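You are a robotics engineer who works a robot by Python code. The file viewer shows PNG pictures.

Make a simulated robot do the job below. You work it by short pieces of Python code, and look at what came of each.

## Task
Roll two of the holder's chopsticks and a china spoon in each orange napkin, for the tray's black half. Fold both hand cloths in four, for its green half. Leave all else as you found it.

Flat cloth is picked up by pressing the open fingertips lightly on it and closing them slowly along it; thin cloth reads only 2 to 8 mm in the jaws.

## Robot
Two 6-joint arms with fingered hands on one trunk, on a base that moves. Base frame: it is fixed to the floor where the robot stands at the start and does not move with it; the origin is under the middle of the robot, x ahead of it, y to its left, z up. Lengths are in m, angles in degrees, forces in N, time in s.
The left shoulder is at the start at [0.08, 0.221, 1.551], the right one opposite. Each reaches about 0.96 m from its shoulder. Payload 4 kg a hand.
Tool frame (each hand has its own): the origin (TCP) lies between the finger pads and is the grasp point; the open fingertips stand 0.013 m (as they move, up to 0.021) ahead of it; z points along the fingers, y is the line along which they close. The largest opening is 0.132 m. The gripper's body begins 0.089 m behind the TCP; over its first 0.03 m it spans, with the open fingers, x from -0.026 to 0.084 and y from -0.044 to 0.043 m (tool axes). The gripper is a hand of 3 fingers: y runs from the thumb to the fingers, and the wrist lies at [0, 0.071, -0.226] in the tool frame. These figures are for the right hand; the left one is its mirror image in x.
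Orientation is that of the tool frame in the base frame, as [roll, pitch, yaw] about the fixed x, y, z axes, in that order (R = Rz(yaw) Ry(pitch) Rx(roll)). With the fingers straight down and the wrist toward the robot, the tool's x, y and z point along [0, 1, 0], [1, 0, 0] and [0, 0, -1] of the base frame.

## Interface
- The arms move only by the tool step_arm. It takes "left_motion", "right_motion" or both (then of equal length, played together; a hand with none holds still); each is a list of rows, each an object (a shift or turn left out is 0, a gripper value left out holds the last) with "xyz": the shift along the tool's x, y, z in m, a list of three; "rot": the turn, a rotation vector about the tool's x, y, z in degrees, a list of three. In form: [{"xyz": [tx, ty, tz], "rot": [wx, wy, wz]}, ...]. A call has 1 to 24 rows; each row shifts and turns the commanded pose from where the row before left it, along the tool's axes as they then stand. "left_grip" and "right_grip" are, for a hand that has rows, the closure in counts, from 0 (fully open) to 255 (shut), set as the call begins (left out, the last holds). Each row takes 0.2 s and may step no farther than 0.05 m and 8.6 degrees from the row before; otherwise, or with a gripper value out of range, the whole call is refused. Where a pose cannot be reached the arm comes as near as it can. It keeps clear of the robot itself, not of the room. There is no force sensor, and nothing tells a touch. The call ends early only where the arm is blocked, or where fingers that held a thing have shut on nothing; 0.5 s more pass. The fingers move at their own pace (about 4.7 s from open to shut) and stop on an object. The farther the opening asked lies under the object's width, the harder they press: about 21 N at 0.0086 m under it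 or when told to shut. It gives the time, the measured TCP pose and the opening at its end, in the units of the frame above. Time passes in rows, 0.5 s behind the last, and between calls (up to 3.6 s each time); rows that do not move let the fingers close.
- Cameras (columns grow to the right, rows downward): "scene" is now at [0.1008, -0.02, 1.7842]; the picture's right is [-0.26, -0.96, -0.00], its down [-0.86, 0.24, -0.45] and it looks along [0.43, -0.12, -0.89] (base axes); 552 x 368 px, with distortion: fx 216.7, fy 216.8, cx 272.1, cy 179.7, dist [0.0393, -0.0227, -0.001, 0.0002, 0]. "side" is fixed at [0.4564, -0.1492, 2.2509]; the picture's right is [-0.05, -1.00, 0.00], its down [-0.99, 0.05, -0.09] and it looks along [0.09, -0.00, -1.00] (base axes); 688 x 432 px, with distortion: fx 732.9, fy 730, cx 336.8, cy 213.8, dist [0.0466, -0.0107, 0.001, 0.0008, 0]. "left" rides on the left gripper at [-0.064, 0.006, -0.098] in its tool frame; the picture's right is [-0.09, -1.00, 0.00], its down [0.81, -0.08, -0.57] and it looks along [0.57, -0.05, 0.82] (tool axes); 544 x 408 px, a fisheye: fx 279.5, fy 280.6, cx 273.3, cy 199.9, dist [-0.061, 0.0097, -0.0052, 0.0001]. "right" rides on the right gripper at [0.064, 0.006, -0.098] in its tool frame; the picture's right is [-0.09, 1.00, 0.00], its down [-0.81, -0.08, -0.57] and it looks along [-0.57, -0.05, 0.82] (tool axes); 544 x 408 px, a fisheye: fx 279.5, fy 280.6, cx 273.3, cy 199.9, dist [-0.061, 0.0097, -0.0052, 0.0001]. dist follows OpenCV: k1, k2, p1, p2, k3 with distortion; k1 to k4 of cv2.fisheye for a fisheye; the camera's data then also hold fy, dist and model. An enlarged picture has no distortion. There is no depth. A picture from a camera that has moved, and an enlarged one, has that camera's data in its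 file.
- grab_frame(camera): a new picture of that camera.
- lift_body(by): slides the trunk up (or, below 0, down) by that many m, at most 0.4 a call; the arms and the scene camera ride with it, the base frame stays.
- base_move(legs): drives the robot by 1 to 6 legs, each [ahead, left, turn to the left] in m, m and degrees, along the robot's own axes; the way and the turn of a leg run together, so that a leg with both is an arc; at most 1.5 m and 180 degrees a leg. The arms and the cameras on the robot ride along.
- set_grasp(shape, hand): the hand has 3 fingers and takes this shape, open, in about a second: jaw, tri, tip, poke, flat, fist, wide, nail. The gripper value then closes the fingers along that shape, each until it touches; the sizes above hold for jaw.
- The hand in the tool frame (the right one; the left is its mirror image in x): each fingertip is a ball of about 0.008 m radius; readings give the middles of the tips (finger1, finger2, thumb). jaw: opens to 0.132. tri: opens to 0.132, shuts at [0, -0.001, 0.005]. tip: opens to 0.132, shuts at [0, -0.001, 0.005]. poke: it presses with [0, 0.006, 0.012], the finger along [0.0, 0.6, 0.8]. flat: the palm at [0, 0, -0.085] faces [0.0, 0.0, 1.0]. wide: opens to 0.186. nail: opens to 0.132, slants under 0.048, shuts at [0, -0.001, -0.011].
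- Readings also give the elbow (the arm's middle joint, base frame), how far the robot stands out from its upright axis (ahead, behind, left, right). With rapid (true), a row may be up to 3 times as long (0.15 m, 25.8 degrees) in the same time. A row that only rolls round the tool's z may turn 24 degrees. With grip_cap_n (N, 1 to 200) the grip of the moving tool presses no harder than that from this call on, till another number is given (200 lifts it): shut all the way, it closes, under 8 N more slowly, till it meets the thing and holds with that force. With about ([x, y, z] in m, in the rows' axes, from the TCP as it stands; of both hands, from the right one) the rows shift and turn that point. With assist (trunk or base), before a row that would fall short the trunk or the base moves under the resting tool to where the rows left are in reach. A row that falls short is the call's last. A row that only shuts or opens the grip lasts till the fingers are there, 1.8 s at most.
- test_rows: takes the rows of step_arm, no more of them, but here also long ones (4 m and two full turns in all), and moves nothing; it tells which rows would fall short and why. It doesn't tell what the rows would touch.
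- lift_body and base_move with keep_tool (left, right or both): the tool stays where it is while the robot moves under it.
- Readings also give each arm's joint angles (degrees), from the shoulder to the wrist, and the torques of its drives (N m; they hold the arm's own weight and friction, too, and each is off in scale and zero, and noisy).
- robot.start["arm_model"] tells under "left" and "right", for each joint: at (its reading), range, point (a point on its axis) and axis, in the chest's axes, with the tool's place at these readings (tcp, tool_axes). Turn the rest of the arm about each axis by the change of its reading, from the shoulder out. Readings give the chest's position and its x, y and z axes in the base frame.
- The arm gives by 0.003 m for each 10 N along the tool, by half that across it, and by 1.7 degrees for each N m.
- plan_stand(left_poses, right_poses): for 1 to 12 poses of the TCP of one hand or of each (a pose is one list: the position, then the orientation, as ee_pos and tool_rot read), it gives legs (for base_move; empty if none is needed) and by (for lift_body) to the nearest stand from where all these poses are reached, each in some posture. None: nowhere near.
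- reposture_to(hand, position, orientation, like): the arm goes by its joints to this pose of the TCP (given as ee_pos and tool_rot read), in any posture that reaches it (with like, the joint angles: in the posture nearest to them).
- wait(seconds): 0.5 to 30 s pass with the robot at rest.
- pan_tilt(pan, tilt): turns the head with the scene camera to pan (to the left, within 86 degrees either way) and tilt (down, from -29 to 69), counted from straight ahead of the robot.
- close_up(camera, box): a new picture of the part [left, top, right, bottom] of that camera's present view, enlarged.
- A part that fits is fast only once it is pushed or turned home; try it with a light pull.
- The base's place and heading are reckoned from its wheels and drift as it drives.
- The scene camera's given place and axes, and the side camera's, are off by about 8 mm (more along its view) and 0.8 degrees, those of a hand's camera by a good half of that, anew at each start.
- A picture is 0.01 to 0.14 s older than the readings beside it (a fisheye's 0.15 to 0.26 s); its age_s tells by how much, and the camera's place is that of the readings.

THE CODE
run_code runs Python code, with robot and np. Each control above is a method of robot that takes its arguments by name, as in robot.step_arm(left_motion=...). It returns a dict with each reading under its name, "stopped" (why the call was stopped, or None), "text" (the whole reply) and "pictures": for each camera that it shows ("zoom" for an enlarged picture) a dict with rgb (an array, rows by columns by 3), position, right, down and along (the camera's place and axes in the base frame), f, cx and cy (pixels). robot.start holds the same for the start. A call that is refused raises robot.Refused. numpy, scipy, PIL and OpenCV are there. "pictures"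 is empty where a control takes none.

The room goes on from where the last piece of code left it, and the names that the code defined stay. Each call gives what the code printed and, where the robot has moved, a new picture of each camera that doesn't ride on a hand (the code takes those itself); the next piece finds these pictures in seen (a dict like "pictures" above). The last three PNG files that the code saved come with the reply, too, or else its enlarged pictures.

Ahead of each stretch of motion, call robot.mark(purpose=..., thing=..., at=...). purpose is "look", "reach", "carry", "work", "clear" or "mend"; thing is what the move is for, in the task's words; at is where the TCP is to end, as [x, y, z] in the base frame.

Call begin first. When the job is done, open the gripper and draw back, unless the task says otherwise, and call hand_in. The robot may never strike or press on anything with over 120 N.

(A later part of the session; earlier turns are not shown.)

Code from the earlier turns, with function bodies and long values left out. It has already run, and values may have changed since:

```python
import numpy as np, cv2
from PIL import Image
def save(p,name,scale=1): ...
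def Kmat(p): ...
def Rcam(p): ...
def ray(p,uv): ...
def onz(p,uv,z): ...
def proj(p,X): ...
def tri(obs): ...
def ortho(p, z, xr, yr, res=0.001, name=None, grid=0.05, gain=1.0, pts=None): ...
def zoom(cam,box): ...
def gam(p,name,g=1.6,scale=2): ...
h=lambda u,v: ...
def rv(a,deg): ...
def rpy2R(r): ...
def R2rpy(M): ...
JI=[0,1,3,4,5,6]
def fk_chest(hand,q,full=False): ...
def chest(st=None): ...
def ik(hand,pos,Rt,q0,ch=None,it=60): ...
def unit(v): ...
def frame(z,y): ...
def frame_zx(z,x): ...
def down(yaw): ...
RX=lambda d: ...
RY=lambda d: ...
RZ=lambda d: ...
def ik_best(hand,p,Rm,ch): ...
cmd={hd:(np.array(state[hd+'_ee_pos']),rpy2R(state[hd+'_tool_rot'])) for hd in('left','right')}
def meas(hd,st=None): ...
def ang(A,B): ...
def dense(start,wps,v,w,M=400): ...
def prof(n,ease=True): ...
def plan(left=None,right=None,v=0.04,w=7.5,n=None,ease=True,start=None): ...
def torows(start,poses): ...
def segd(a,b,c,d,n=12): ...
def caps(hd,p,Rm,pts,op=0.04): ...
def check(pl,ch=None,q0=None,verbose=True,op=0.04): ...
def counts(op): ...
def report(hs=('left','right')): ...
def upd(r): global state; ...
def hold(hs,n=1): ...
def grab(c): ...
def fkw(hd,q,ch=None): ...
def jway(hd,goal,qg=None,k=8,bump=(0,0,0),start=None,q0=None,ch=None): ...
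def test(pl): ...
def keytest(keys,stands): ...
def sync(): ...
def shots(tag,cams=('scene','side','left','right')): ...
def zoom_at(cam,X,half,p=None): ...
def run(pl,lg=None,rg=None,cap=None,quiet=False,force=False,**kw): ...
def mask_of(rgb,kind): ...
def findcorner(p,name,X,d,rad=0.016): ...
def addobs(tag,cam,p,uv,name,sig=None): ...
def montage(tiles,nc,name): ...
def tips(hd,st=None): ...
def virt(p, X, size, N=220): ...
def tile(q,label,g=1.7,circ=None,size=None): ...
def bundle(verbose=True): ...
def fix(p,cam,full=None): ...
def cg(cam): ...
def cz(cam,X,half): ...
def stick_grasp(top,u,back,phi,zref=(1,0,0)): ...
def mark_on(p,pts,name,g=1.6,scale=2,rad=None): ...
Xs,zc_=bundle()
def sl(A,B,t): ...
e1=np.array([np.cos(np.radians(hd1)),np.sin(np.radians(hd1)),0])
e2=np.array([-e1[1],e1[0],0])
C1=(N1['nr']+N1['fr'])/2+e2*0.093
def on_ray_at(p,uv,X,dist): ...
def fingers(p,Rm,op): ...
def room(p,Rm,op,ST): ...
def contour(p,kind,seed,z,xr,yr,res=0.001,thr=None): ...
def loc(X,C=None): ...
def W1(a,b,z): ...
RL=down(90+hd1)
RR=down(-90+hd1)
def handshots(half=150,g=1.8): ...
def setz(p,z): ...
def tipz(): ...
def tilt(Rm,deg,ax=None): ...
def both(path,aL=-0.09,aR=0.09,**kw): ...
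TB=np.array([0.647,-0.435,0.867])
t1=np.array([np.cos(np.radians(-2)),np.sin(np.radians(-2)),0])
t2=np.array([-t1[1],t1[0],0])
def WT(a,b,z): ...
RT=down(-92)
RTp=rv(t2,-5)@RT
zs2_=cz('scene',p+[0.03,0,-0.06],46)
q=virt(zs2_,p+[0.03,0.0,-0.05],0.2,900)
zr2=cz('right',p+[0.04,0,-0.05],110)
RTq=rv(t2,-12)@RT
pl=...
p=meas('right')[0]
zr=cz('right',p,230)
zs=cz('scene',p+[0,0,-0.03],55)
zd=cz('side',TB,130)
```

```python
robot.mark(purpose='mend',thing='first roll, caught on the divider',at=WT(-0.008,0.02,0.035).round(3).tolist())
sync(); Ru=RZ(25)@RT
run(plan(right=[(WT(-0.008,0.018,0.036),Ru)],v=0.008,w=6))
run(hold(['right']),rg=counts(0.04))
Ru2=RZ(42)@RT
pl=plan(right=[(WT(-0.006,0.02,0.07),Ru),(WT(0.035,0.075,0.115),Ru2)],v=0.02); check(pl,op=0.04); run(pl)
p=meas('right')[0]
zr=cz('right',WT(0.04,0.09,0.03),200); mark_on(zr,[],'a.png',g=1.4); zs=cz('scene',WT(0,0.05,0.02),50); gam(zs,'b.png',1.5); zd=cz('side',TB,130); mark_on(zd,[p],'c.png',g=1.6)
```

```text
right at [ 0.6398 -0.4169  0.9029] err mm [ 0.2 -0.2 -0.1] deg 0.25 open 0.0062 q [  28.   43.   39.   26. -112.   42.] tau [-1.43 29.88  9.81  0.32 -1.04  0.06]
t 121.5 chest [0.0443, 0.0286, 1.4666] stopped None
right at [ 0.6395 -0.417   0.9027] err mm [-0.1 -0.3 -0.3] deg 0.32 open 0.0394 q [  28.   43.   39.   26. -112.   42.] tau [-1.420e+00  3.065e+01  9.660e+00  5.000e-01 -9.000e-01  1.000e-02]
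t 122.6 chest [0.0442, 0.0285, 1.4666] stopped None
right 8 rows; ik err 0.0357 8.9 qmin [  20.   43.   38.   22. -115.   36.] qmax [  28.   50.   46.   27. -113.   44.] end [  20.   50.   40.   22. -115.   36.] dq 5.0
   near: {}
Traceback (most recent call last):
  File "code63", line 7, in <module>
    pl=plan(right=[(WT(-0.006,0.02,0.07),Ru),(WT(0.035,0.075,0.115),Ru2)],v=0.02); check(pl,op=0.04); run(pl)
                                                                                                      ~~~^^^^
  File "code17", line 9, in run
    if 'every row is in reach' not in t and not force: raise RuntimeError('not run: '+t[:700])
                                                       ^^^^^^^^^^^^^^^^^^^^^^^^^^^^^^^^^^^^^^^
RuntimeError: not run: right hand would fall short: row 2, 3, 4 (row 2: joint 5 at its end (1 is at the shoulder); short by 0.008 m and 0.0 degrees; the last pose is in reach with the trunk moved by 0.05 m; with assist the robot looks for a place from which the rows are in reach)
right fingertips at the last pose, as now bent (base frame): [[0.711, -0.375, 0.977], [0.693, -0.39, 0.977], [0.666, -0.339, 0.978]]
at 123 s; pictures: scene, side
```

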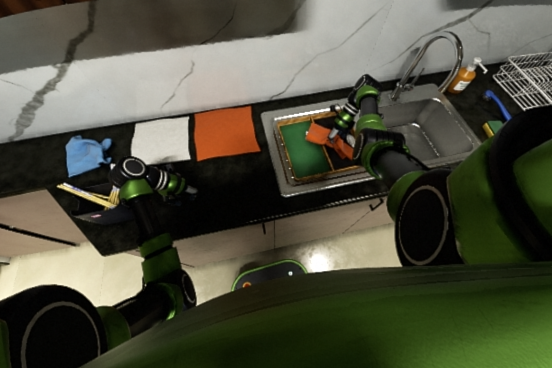

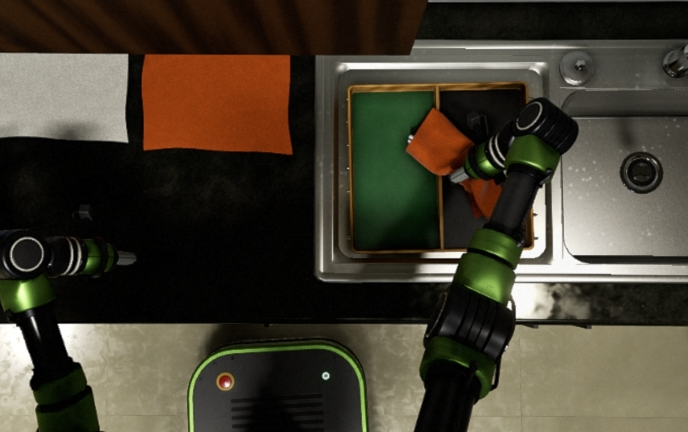

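```python
Ru3=rv(t2,-14)@RZ(12)@RT
pl=plan(right=[(WT(-0.006,0.018,0.07),rv(t2,-7)@RZ(22)@RT),(WT(0.0,-0.01,0.115),Ru3)],v=0.02); check(pl,op=0.04); run(pl)
p=meas('right')[0]
zr=cz('right',WT(0.02,0.07,0.03),200); mark_on(zr,[],'a.png',g=1.4); zs=cz('scene',WT(0,0.05,0.02),46); gam(zs,'b.png',1.5); zd=cz('side',TB,130); mark_on(zd,[p],'c.png',g=1.6)
```

```text
right 7 rows; ik err 0.0051 1.3 qmin [  28.   34.   41.   27. -115.   43.] qmax [  34.   42.   68.   39. -113.   54.] end [  34.   34.   68.   39. -115.   54.] dq 9.0
   near: {}
Traceback (most recent call last):
  File "code64", line 3, in <module>
    pl=plan(right=[(WT(-0.006,0.018,0.07),rv(t2,-7)@RZ(22)@RT),(WT(0.0,-0.01,0.115),Ru3)],v=0.02); check(pl,op=0.04); run(pl)
                                                                                                                      ~~~^^^^
  File "code17", line 9, in run
    if 'every row is in reach' not in t and not force: raise RuntimeError('not run: '+t[:700])
                                                       ^^^^^^^^^^^^^^^^^^^^^^^^^^^^^^^^^^^^^^^
RuntimeError: not run: right hand would fall short: row 3 (row 3: joint 5 at its end (1 is at the shoulder); short by 0.018 m and 4.0 degrees; the last pose is in reach with the trunk moved by 0.05 m; with assist the robot looks for a place from which the rows are in reach)
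right fingertips at the last pose, as now bent (base frame): [[0.664, -0.47, 0.982], [0.641, -0.474, 0.976], [0.642, -0.416, 0.977]]
at 123 s; pictures: scene, side
```

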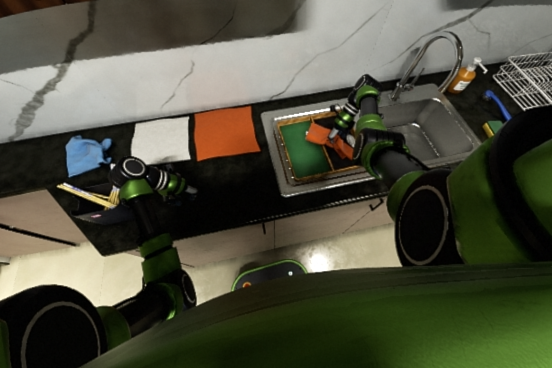

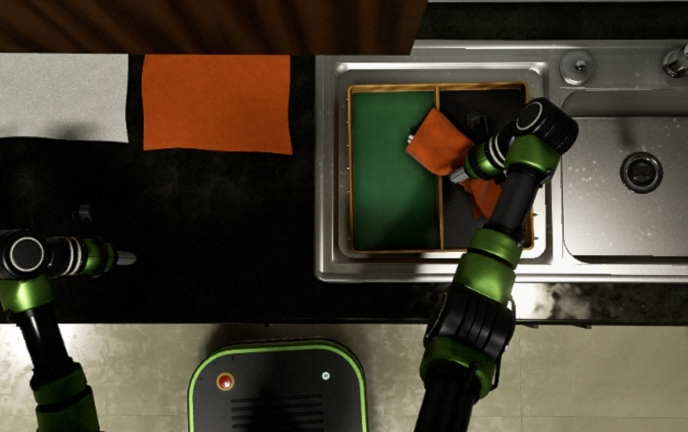

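```python
Ru3=rv(t2,-16)@RZ(-8)@RT
pl=plan(right=[(WT(-0.006,0.018,0.065),rv(t2,-9)@RZ(17)@RT),(WT(0.02,-0.02,0.12),Ru3)],v=0.02); check(pl,op=0.04); run(pl)
p=meas('right')[0]
zr=cz('right',WT(0.02,0.07,0.03),200); mark_on(zr,[],'a.png',g=1.4); zs=cz('scene',WT(0,0.05,0.02),46); gam(zs,'b.png',1.5); zd=cz('side',TB,130); mark_on(zd,[p],'c.png',g=1.6)
```

```text
right 8 rows; ik err 0.0000 0.0 qmin [  28.   32.   43.   28. -113.   44.] qmax [  35.   41.   68.   46. -104.   69.] end [  35.   33.   68.   46. -104.   69.] dq 11.0
   near: {}
right at [ 0.6659 -0.4553  0.9871] err mm [-0.4  0.4  0.1] deg 0.19 open 0.0397 q [  35.   32.   70.   46. -104.   70.] tau [-1.36 28.65 10.38  0.68 -0.27 -0.1 ]
t 124.9 chest [0.0438, 0.0285, 1.4666] stopped None
at 125 s; pictures: scene, side, a.png, b.png, c.png
```

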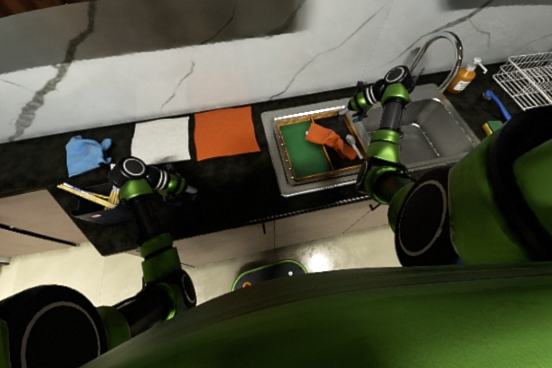

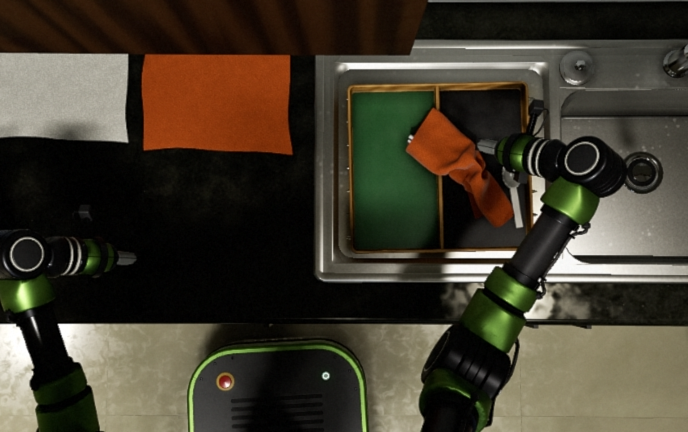

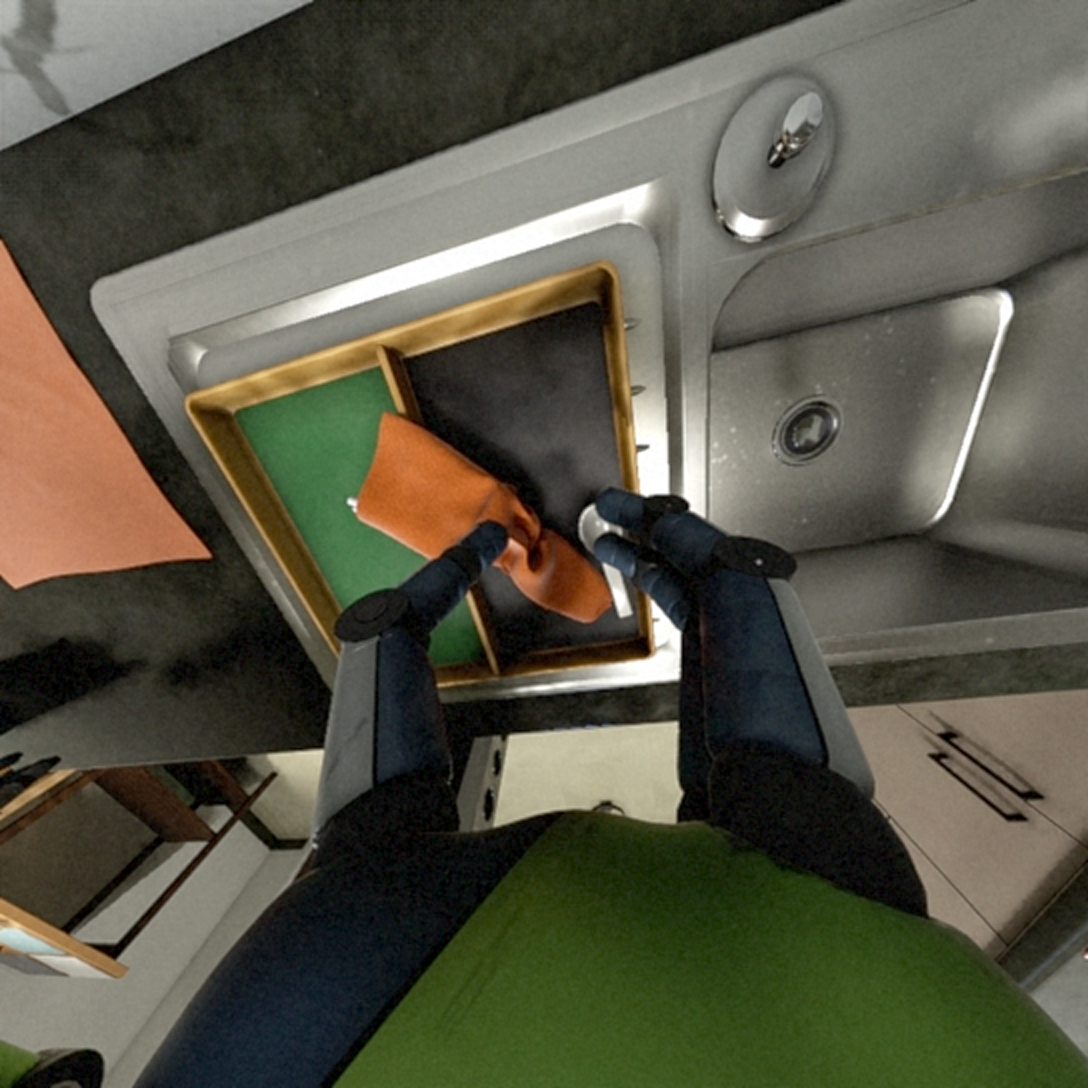

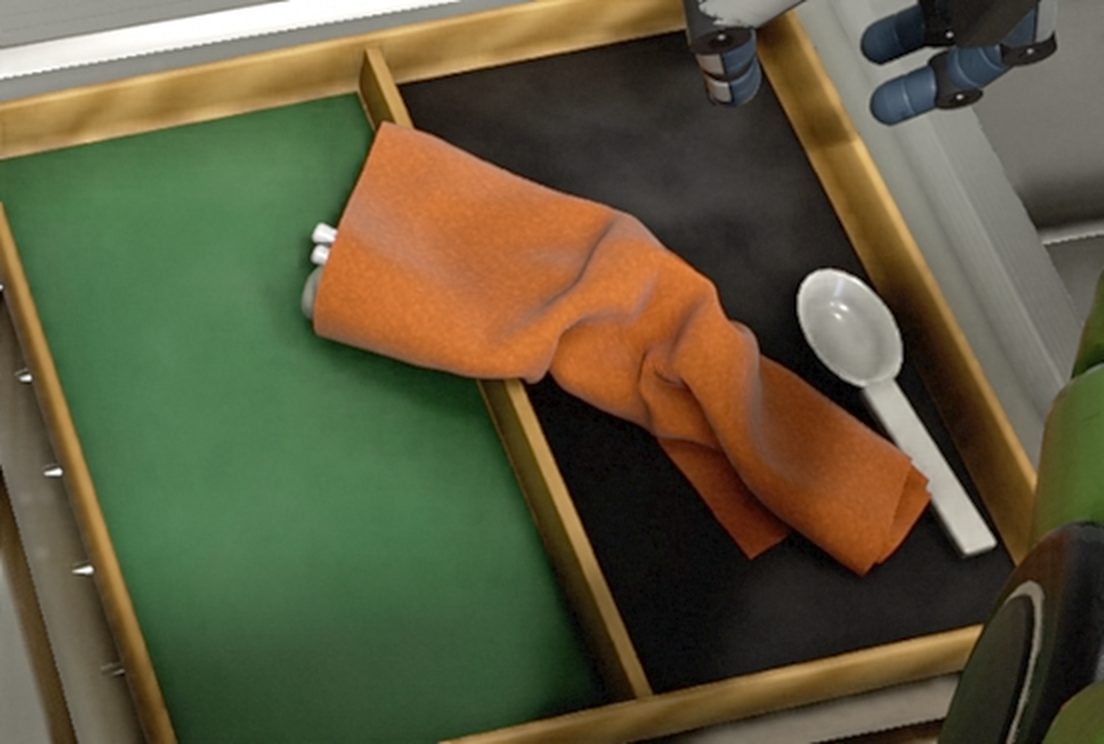

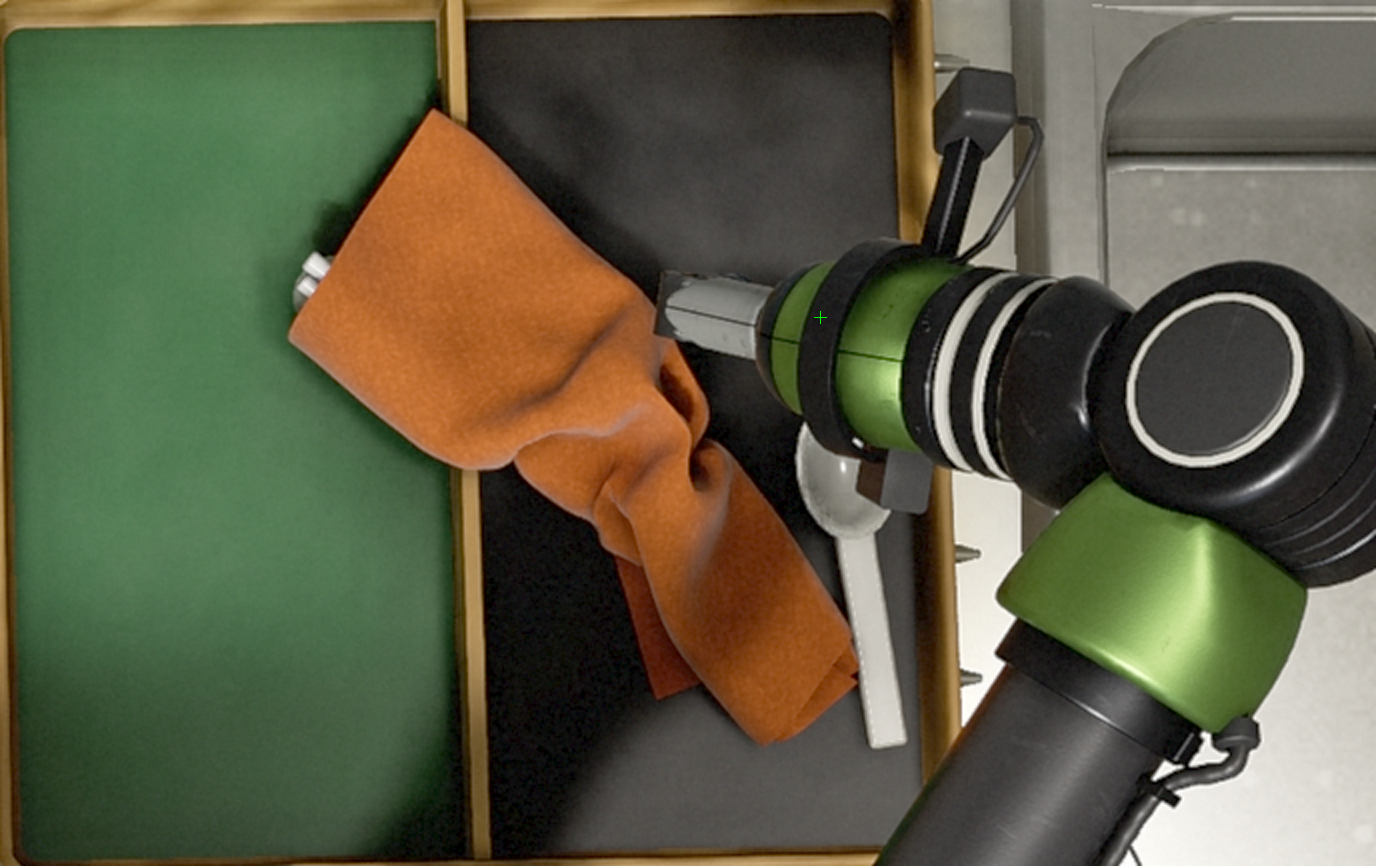

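```python
ortho(zd,0.893,(0.49,0.81),(-0.53,-0.24),res=0.0003,name='a.png',gain=1.5,grid=0.02)
for k,o in {'stick a':[(zs,h(316,234)),(zd,h(310,264))],'stick b':[(zs,h(314,254)),(zd,h(302,286))],'bowl':[(zs,h(303,300)),(zd,h(293,297))],'far corner R':[(zs,h(385,123)),(zd,h(435,109))],'far corner L':[(zs,h(316,334)),(zd,h(290,340))],
 'near L':[(zs,h(862,573)),(zd,h(763,745))],'near R':[(zs,h(910,459)),(zd,h(852,637))],'tail':[(zs,h(751,558)),(zd,h(657,698))]}.items():
    X,e=tri(o); print(k,X.round(4),e)
zz=cz('scene',[0.70,-0.30,0.89],46); q=virt(zz,np.array([0.705,-0.305,0.89]),0.12,800); Image.fromarray(tile(q,'',g=1.8)).save('b.png')
zz=cz('side',[0.70,-0.30,0.89],57); gam(zz,'c.png',2.0)
```

```text
stick a [ 0.708  -0.2983  0.9038] [0.0, 0.0]
stick b [ 0.7007 -0.2953  0.9018] [0.0, 0.0]
bowl [ 0.702  -0.2952  0.8726] [0.0002, 0.0002]
far corner R [ 0.7638 -0.3484  0.889 ] [0.0005, 0.0005]
far corner L [ 0.6862 -0.294   0.8719] [0.0011, 0.0011]
near L [ 0.5326 -0.4531  0.8672] [0.0, 0.0]
near R [ 0.5686 -0.4853  0.8775] [0.0002, 0.0002]
tail [ 0.5512 -0.4175  0.8645] [0.0006, 0.0006]
at 125 s; pictures: a.png, b.png, c.png
```

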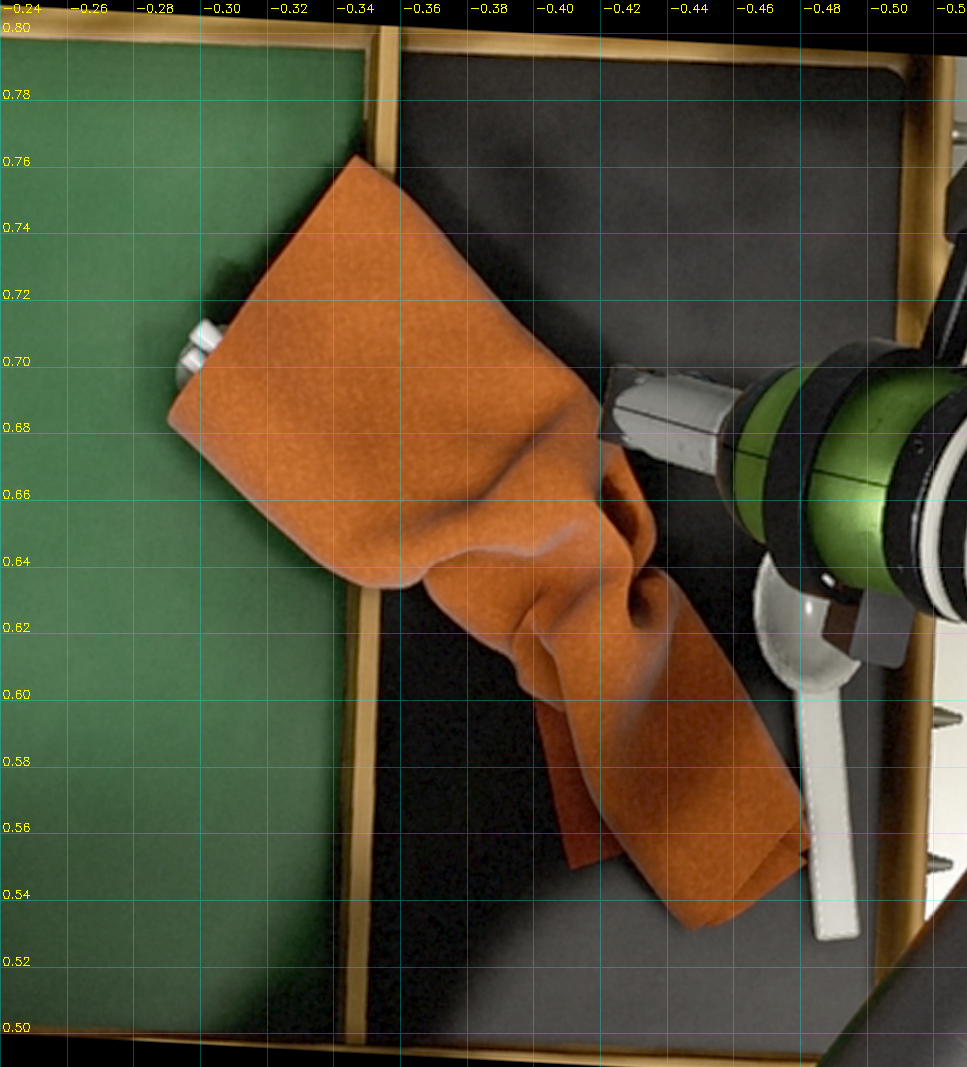

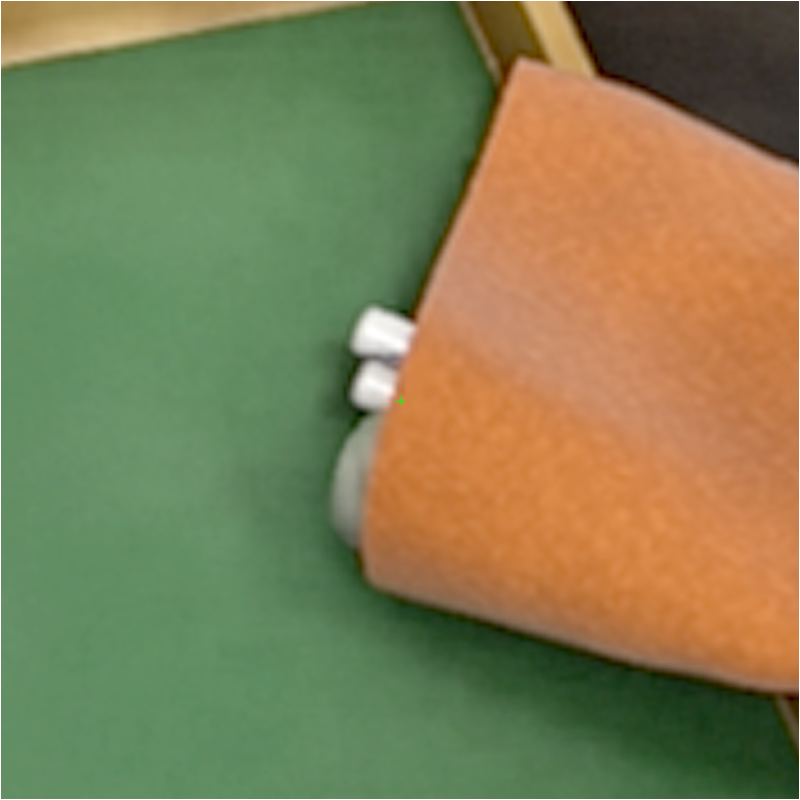

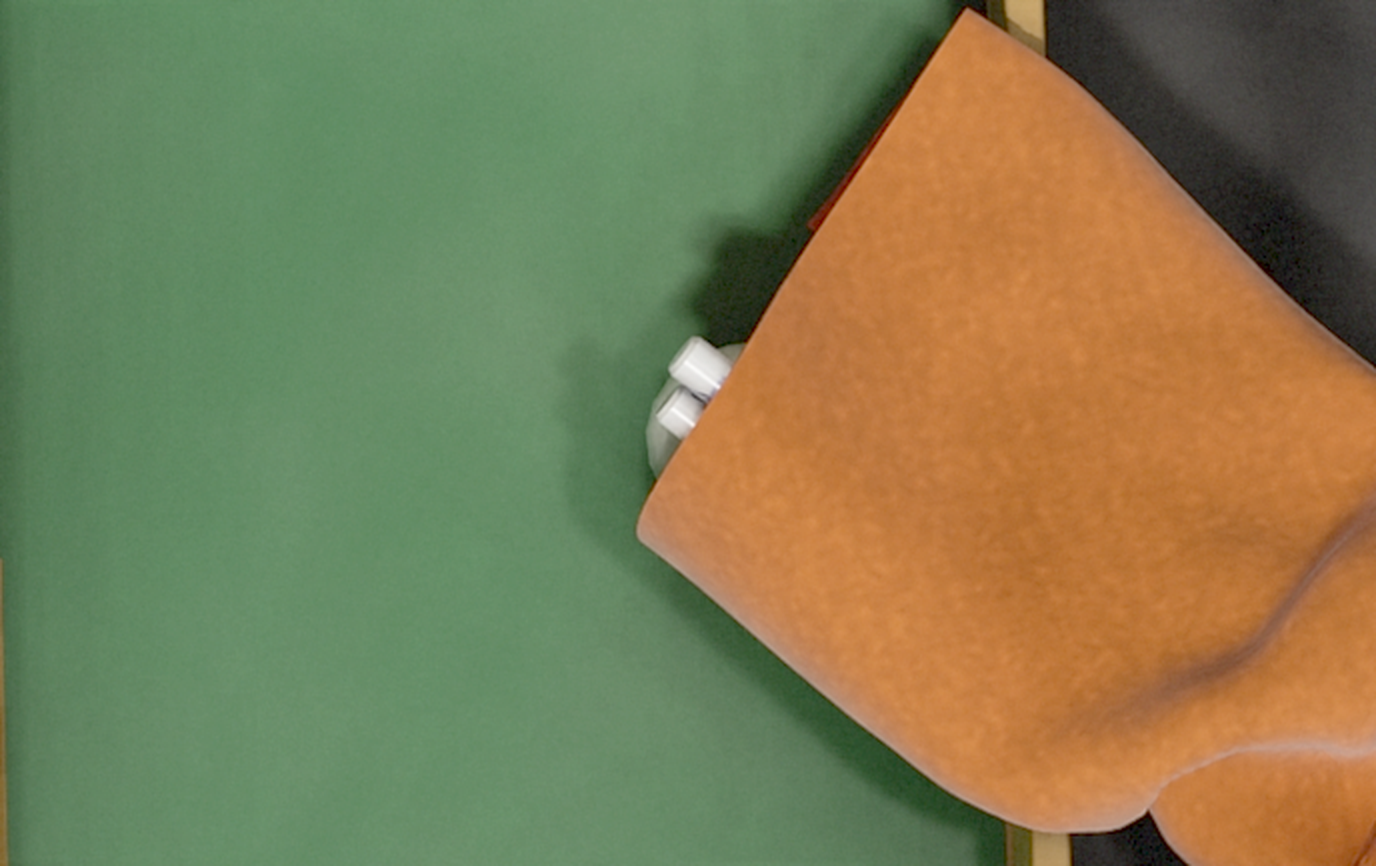

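```python
N2={k[2:]:Xs[k] for k in Xs if k.startswith('N2')}
dL=N2['nl']+e1*0.026-e2*0.036; dR=N2['nr']+e1*0.030+e2*0.036
RdL=down(135); RdR=down(-130)
sync()
wl=[([0.62,0.20,0.94],sl(RL,RdL,0.6)),(setz(dL,0.91)-[0.01,0,0],RdL),(setz(dL,0.881),RdL)]
wr=[([0.67,-0.30,1.0],sl(cmd['right'][1],RdR,0.5)),([0.69,-0.10,0.96],RdR),(setz(dR,0.905),RdR),(setz(dR,0.881),RdR)]
pl=plan(left=wl,right=wr,v=0.035); q=check(pl,op=0.02); test(pl)
mv=np.array([-0.293,0.012,0])
st={'left':(setz(dL,0.874),RdL),'right':(setz(dR,0.874),RdR)}
check(plan(left=[(st['left'][0]+mv,RdL)],right=[(st['right'][0]+mv,RdR)],v=0.02,start=st),q0=q,op=0.02)
print(dL,dR)
```

```text
left 16 rows; ik err 0.0000 0.0 qmin [  -3.    5.   53.   29. -111.   92.] qmax [ 10.  32. 102.  42. -57. 131.] end [ -3.  32.  53.  30. -57. 128.] dq 6.0
   near: {}
right 16 rows; ik err 0.0000 0.0 qmin [ -10.   22.   54.   28. -103.   73.] qmax [ 34.  32.  89.  46. -57. 134.] end [-10.  32.  54.  30. -57. 130.] dq 8.0
   near: {}
   arm-arm 0.119 ('palm', 'palm', 14)
every row is in reach
left fingertips at the last pose, as now bent (base frame): [[0.732, 0.194, 0.876], [0.715, 0.177, 0.876], [0.757, 0.152, 0.877]]
right fingertips at the last pose, as now bent (base frame): [[0.718, -0.073, 0.875], [0.7, -0.058, 0.875], [0.746, -0.022, 0.875]]
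left 17 rows; ik err 0.0000 0.0 qmin [ -4. -16.  55.  27. -68. 128.] qmax [ -3.  31. 113.  30. -57. 136.] end [ -4. -16. 113.  27. -67. 136.] dq 6.0
   near: {}
right 17 rows; ik err 0.0000 0.0 qmin [-22. -14.  55.  20. -65. 130.] qmax [-10.  30. 112.  30. -57. 148.] end [-22. -14. 112.  20. -62. 148.] dq 6.0
   near: {}
   arm-arm 0.119 ('palm', 'palm', 0)
[0.73964791 0.1671578  0.86302919] [ 0.72577247 -0.0430384   0.86293396]
at 125 s; pictures: scene, side
```

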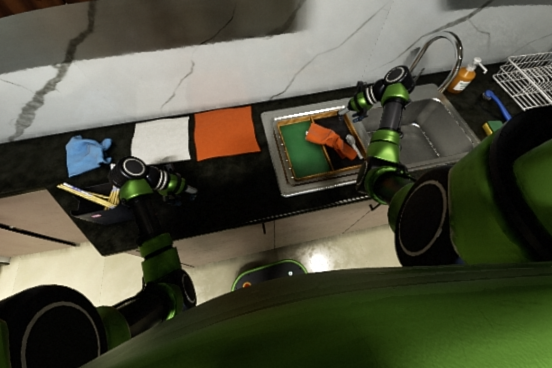

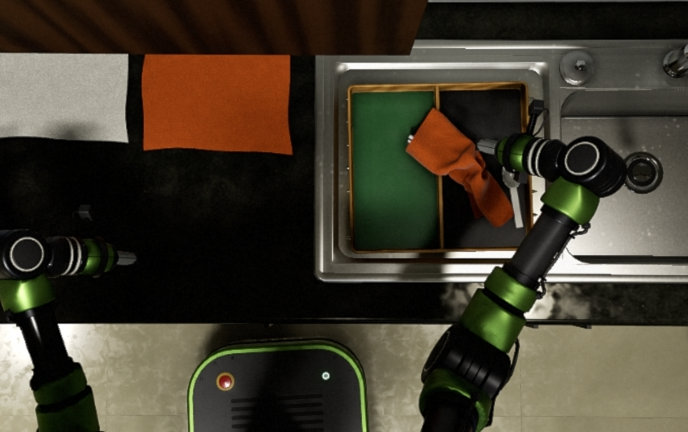

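```python
dL=dL+e1*0.006; dR=dR+e1*0.005
robot.mark(purpose='reach',thing='second orange napkin, near corners',at=setz(dR,0.875).round(3).tolist())
wl=[([0.62,0.20,0.94],sl(RL,RdL,0.6)),(setz(dL,0.91)-[0.01,0,0],RdL),(setz(dL,0.881),RdL)]
wr=[([0.67,-0.30,1.0],sl(cmd['right'][1],RdR,0.5)),([0.69,-0.10,0.96],RdR),(setz(dR,0.905),RdR),(setz(dR,0.881),RdR)]
run(plan(left=wl,right=wr,v=0.035),lg=counts(0.02),rg=counts(0.02)); sync()
run(plan(left=[(setz(dL,0.8738),RdL)],right=[(setz(dR,0.8738),RdR)],n=2,ease=False))
handshots(150)
```

```text
left at [0.7457 0.1677 0.8808] err mm [ 0.1  1.  -0.2] deg 0.37 open 0.0192 q [ -3.  33.  53.  31. -58. 128.] tau [-1.09 17.9   9.37  0.45  0.47  0.18]
right at [ 0.7322 -0.0441  0.8789] err mm [ 1.4 -0.7 -2.1] deg 0.25 open 0.0201 q [-10.  32.  53.  30. -57. 130.] tau [-0.83 27.48 11.33  0.48 -0.13 -0.03]
t 129.2 chest [0.0454, 0.0298, 1.4666] stopped None
left at [0.7461 0.1671 0.8755] err mm [0.5 0.4 1.7] deg 0.24 open 0.0195 q [ -3.  33.  52.  31. -56. 127.] tau [-1.51 16.4   7.36  0.44  0.43  0.14]
right at [ 0.73   -0.0433  0.8751] err mm [-0.8  0.1  1.3] deg 0.22 open 0.0201 q [-10.  32.  53.  30. -56. 129.] tau [-1.53 27.89  9.86  0.5  -0.05  0.05]
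t 130.0 chest [0.0443, 0.0297, 1.4668] stopped None
at 130 s; pictures: scene, side, h.png
```

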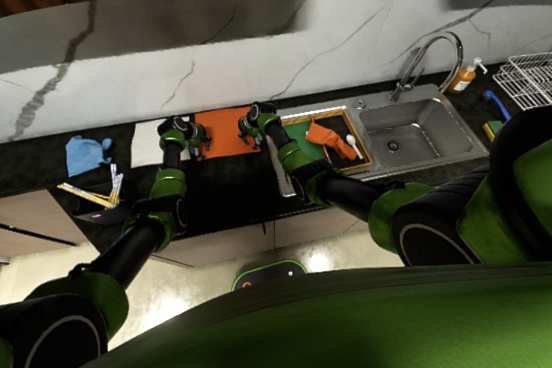

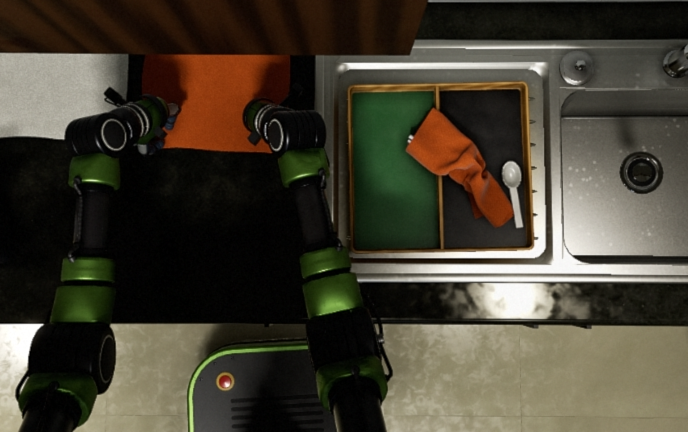

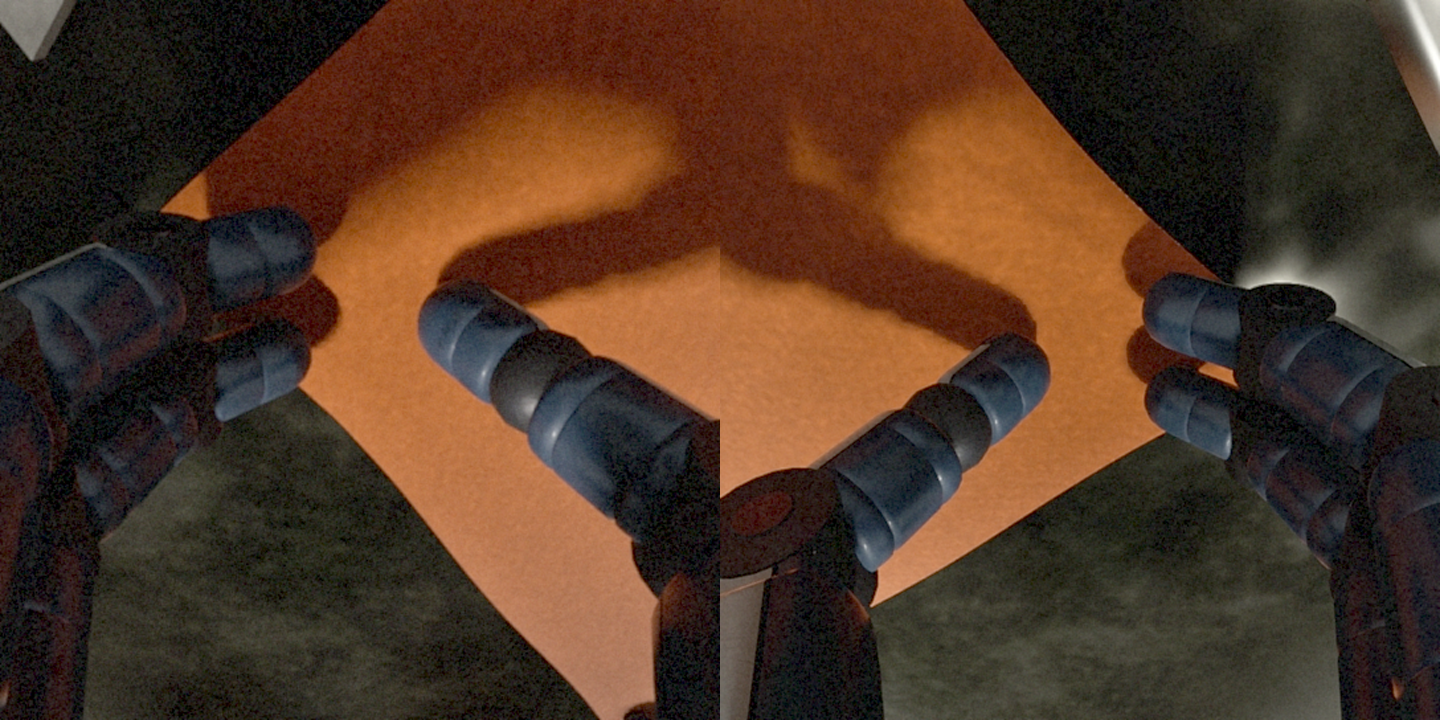

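```python
mv=np.array([-0.293,0.010,-0.001])
robot.mark(purpose='carry',thing='second orange napkin, to the front of the counter',at=(cmd['right'][0]+mv).round(3).tolist())
run(plan(left=[(cmd['left'][0]+mv,RdL)],right=[(cmd['right'][0]+mv,RdR)],v=0.02))
mark_on(cz('side',C1,150),[],'b.png',g=1.9)
```

```text
left at [0.4533 0.1758 0.8747] err mm [ 0.7 -0.9  1.9] deg 0.22 open 0.0226 q [ -5. -15. 112.  27. -67. 136.] tau [-0.34  0.51  6.9   0.06  0.08  0.15]
right at [ 0.4376 -0.0335  0.8754] err mm [-0.2 -0.1  2.6] deg 0.14 open 0.0195 q [-21. -14. 112.  20. -63. 147.] tau [-1.93  4.35  9.17  0.24 -0.51  0.1 ]
t 133.9 chest [0.0413, 0.0295, 1.4667] stopped None
at 134 s; pictures: scene, side, b.png
```

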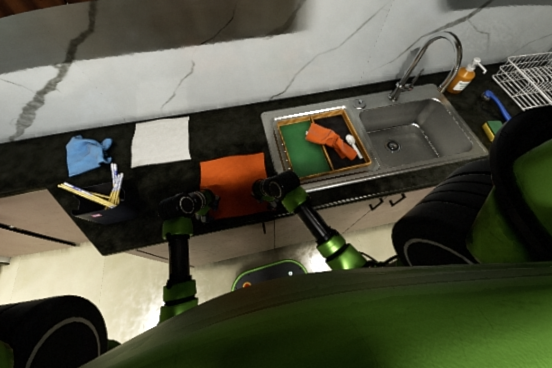

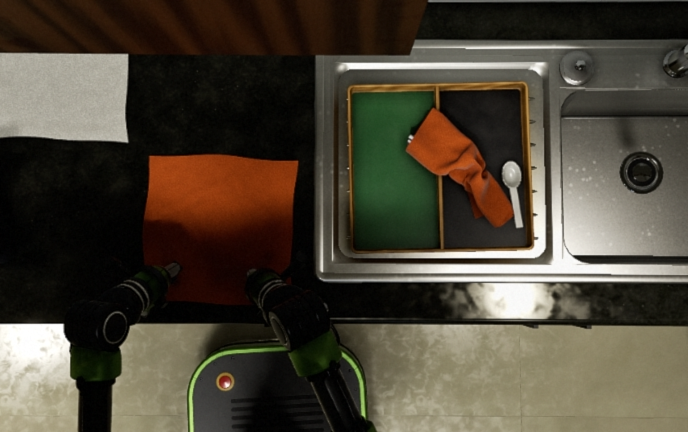

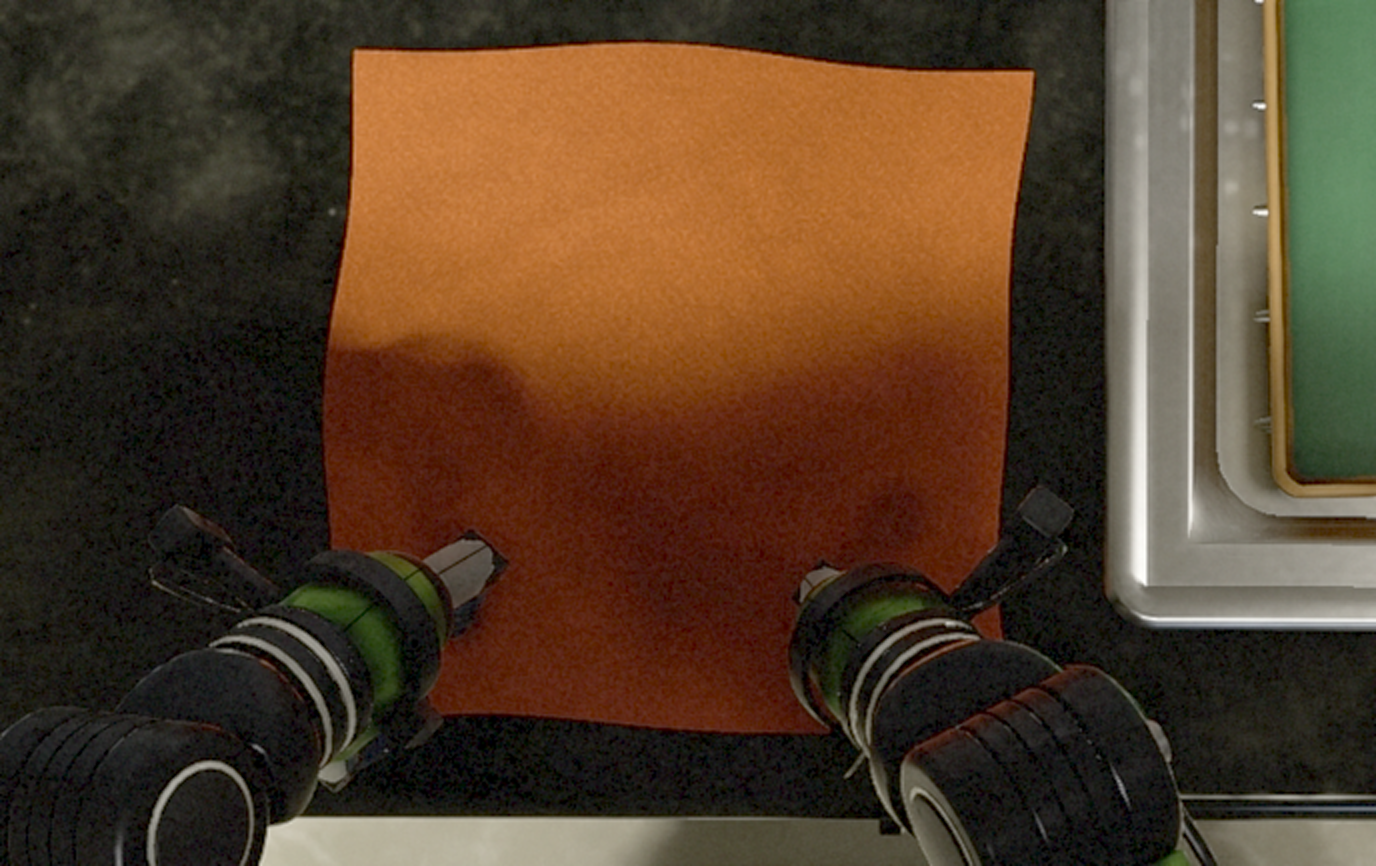

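```python
w=unit([np.cos(np.radians(51)),np.sin(np.radians(51)),0.13]); E=np.array([0.7044,-0.2968,0.9028])
def Rw(tau,w=w):
    R0=frame_zx(np.array([0,0,-1.])+w*w[2],w); return R0@rv([1,0,0],-tau)
print(Rw(25).round(2))
for tau in(10,15,20,25,35,45):
    for d in(0.04,-0.035,0.1,0.2):
        q,ep,er,pts=ik(  'right',E+w*d+[0,0,0.01],Rw(tau),[10,40,0,50,40,-90,50]); print(tau,d,q[JI].round(),round(ep,3),round(er,1),end=' | ')
    print()
```

```text
[[ 0.62  0.67  0.4 ]
 [ 0.77 -0.61 -0.18]
 [ 0.13  0.42 -0.9 ]]
10 0.04 [  11.   46.   37.   20. -106.   28.] 0.0 0.0 | 10 -0.035 [  17.   37.   50.   18. -113.   23.] 0.0 0.0 | 10 0.1 [  6.  57.  17.  21. -96.  29.] 0.007 0.3 | 10 0.2 [ -0.  66.   2.  22. -88.  32.] 0.056 1.7 | 
15 0.04 [  10.   40.   47.   19. -106.   30.] 0.0 0.0 | 15 -0.035 [  16.   33.   58.   17. -111.   24.] 0.0 0.0 | 15 0.1 [  5.  50.  31.  20. -98.  32.] 0.0 0.0 | 15 0.2 [ -2.  66.   2.  20. -83.  34.] 0.041 1.2 | 
20 0.04 [   9.   36.   55.   17. -104.   31.] 0.0 0.0 | 20 -0.035 [  16.   29.   65.   15. -109.   25.] 0.0 0.0 | 20 0.1 [  4.  44.  42.  17. -98.  34.] 0.0 0.0 | 20 0.2 [ -3.  66.   2.  18. -79.  35.] 0.027 0.7 | 
25 0.04 [   8.   32.   61.   14. -102.   32.] 0.0 0.0 | 25 -0.035 [  15.   26.   70.   13. -106.   26.] 0.0 0.0 | 25 0.1 [  3.  39.  50.  15. -97.  36.] 0.0 0.0 | 25 0.2 [ -4.  51.  32.  15. -89.  41.] 0.022 0.6 | 
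35 0.04 [  6.  26.  70.   9. -96.  34.] 0.0 0.0 | 35 -0.035 [ 13.  19.  78.   9. -98.  27.] 0.0 0.0 | 35 0.1 [  1.  32.  60.   9. -92.  38.] 0.0 0.0 | 35 0.2 [ -6.  50.  31.   9. -79.  43.] 0.0 0.0 | 
45 0.04 [  3.  20.  75.   3. -87.  36.] 0.0 0.0 | 45 -0.035 [ 10.  14.  83.   4. -89.  29.] 0.0 0.0 | 45 0.1 [ -2.  27.  66.   2. -85.  41.] 0.0 0.0 | 45 0.2 [ -9.  42.  42.   1. -76.  48.] 0.0 0.0 |
at 134 s; pictures: none, as the robot has not moved
```

```python
sync(); R20=Rw(20); pre=E+w*0.04+[0,0,0.028]
robot.mark(purpose='mend',thing='chopsticks in the loose first wrap',at=(E-w*0.022).round(3).tolist())
pr0=cmd['right'][0]; pl0=cmd['left'][0]
wr=[(pr0+[0.003,0,0.03],RdR),([0.58,-0.12,0.965],sl(RdR,R20,0.45)),([0.70,-0.235,0.96],sl(RdR,R20,0.93)),(pre,R20)]
wl=[(pl0+[0,0,0.03],RdL),([0.465,0.235,0.925],down(105))]
pl=plan(left=wl,right=wr,v=0.035); check(pl,op=0.02)
run(pl,rg=counts(0.012))
zr=cz('right',E,110); mark_on(zr,[E,E-w*0.03],'a.png',g=1.7)
```

```text
left 16 rows; ik err 0.0000 0.0 qmin [ -5. -15. 113.  26. -99. 105.] qmax [  9.  -7. 117.  40. -68. 139.] end [  9.  -7. 113.  40. -99. 105.] dq 3.0
   near: {}
right 16 rows; ik err 0.0000 0.0 qmin [ -21.  -13.   58.   17. -113.   32.] qmax [  9.  35. 116.  33. -65. 148.] end [   9.   35.   58.   17. -107.   32.] dq 10.0
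   near: {}
   arm-arm 0.117 ('palm', 'palm', 1)
NOTE ['stopped in row 6 (right hand): the held thing left the tool; the commanded pose is now the measured one']
STOPPED stopped in row 6 (right hand): the held thing left the tool; the commanded pose is now the measured one
left at [0.4538 0.1786 0.91  ] err mm [-11.2 -56.4 -15. ] deg 24.00 open 0.0198 q [ -3. -14. 118.  29. -76. 132.] tau [-1.09  3.5   9.64  0.42  0.41  0.09]
right at [ 0.5327 -0.0865  0.9561] err mm [-196.7  179.5   20.1] deg 62.94 open 0.0115 q [ -9.   2. 110.  31. -93. 116.] tau [-1.09 15.63 11.3   0.56 -0.13 -0.04]
t 135.7 chest [0.0429, 0.0296, 1.4666] stopped stopped in row 6 (right hand): the held thing left the tool; the commanded pose is now the measured one
Traceback (most recent call last):
  File "code71", line 8, in <module>
    run(pl,rg=counts(0.012))
    ~~~^^^^^^^^^^^^^^^^^^^^^
  File "code17", line 21, in run
    raise RuntimeError('call ended early')
RuntimeError: call ended early
at 136 s; pictures: scene, side
```

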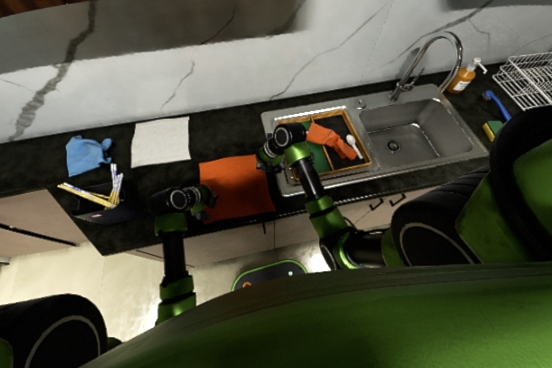

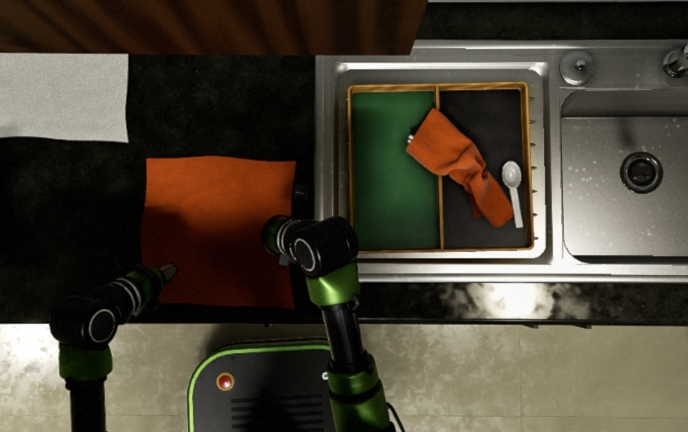

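```python
sync()
wr=[([0.70,-0.235,0.962],sl(cmd['right'][1],R20,0.9)),(pre,R20)]
wl=[([0.465,0.235,0.925],down(105))]
pl=plan(left=wl,right=wr,v=0.035); check(pl,op=0.02)
run(pl)
zr=cz('right',E,110); mark_on(zr,[E,E-w*0.03],'a.png',g=1.7)
```

```text
left 11 rows; ik err 0.0000 0.0 qmin [ -3. -13. 113.  30. -99. 105.] qmax [  9.  -7. 117.  40. -77. 131.] end [  9.  -7. 113.  40. -99. 105.] dq 3.0
   near: {}
right 11 rows; ik err 0.0000 0.0 qmin [  -7.    4.   59.   17. -114.   32.] qmax [  9.  35. 107.  33. -95. 111.] end [   9.   35.   59.   17. -108.   32.] dq 10.0
   near: {}
   arm-arm 0.184 ('palm', 'palm', 0)
left at [0.4652 0.2347 0.9253] err mm [ 0.2 -0.3  0.3] deg 0.32 open 0.0198 q [ 10.  -7. 114.  40. -99. 105.] tau [-0.75  5.73  8.45  0.44  0.18  0.04]
right at [ 0.7288 -0.2666  0.9363] err mm [-0.6 -0.6  0.3] deg 0.28 open 0.0115 q [   9.   34.   62.   17. -109.   32.] tau [-1.4  29.14 10.21  0.15 -0.46 -0.1 ]
t 138.3 chest [0.0439, 0.0292, 1.4666] stopped None
at 138 s; pictures: scene, side, a.png
```

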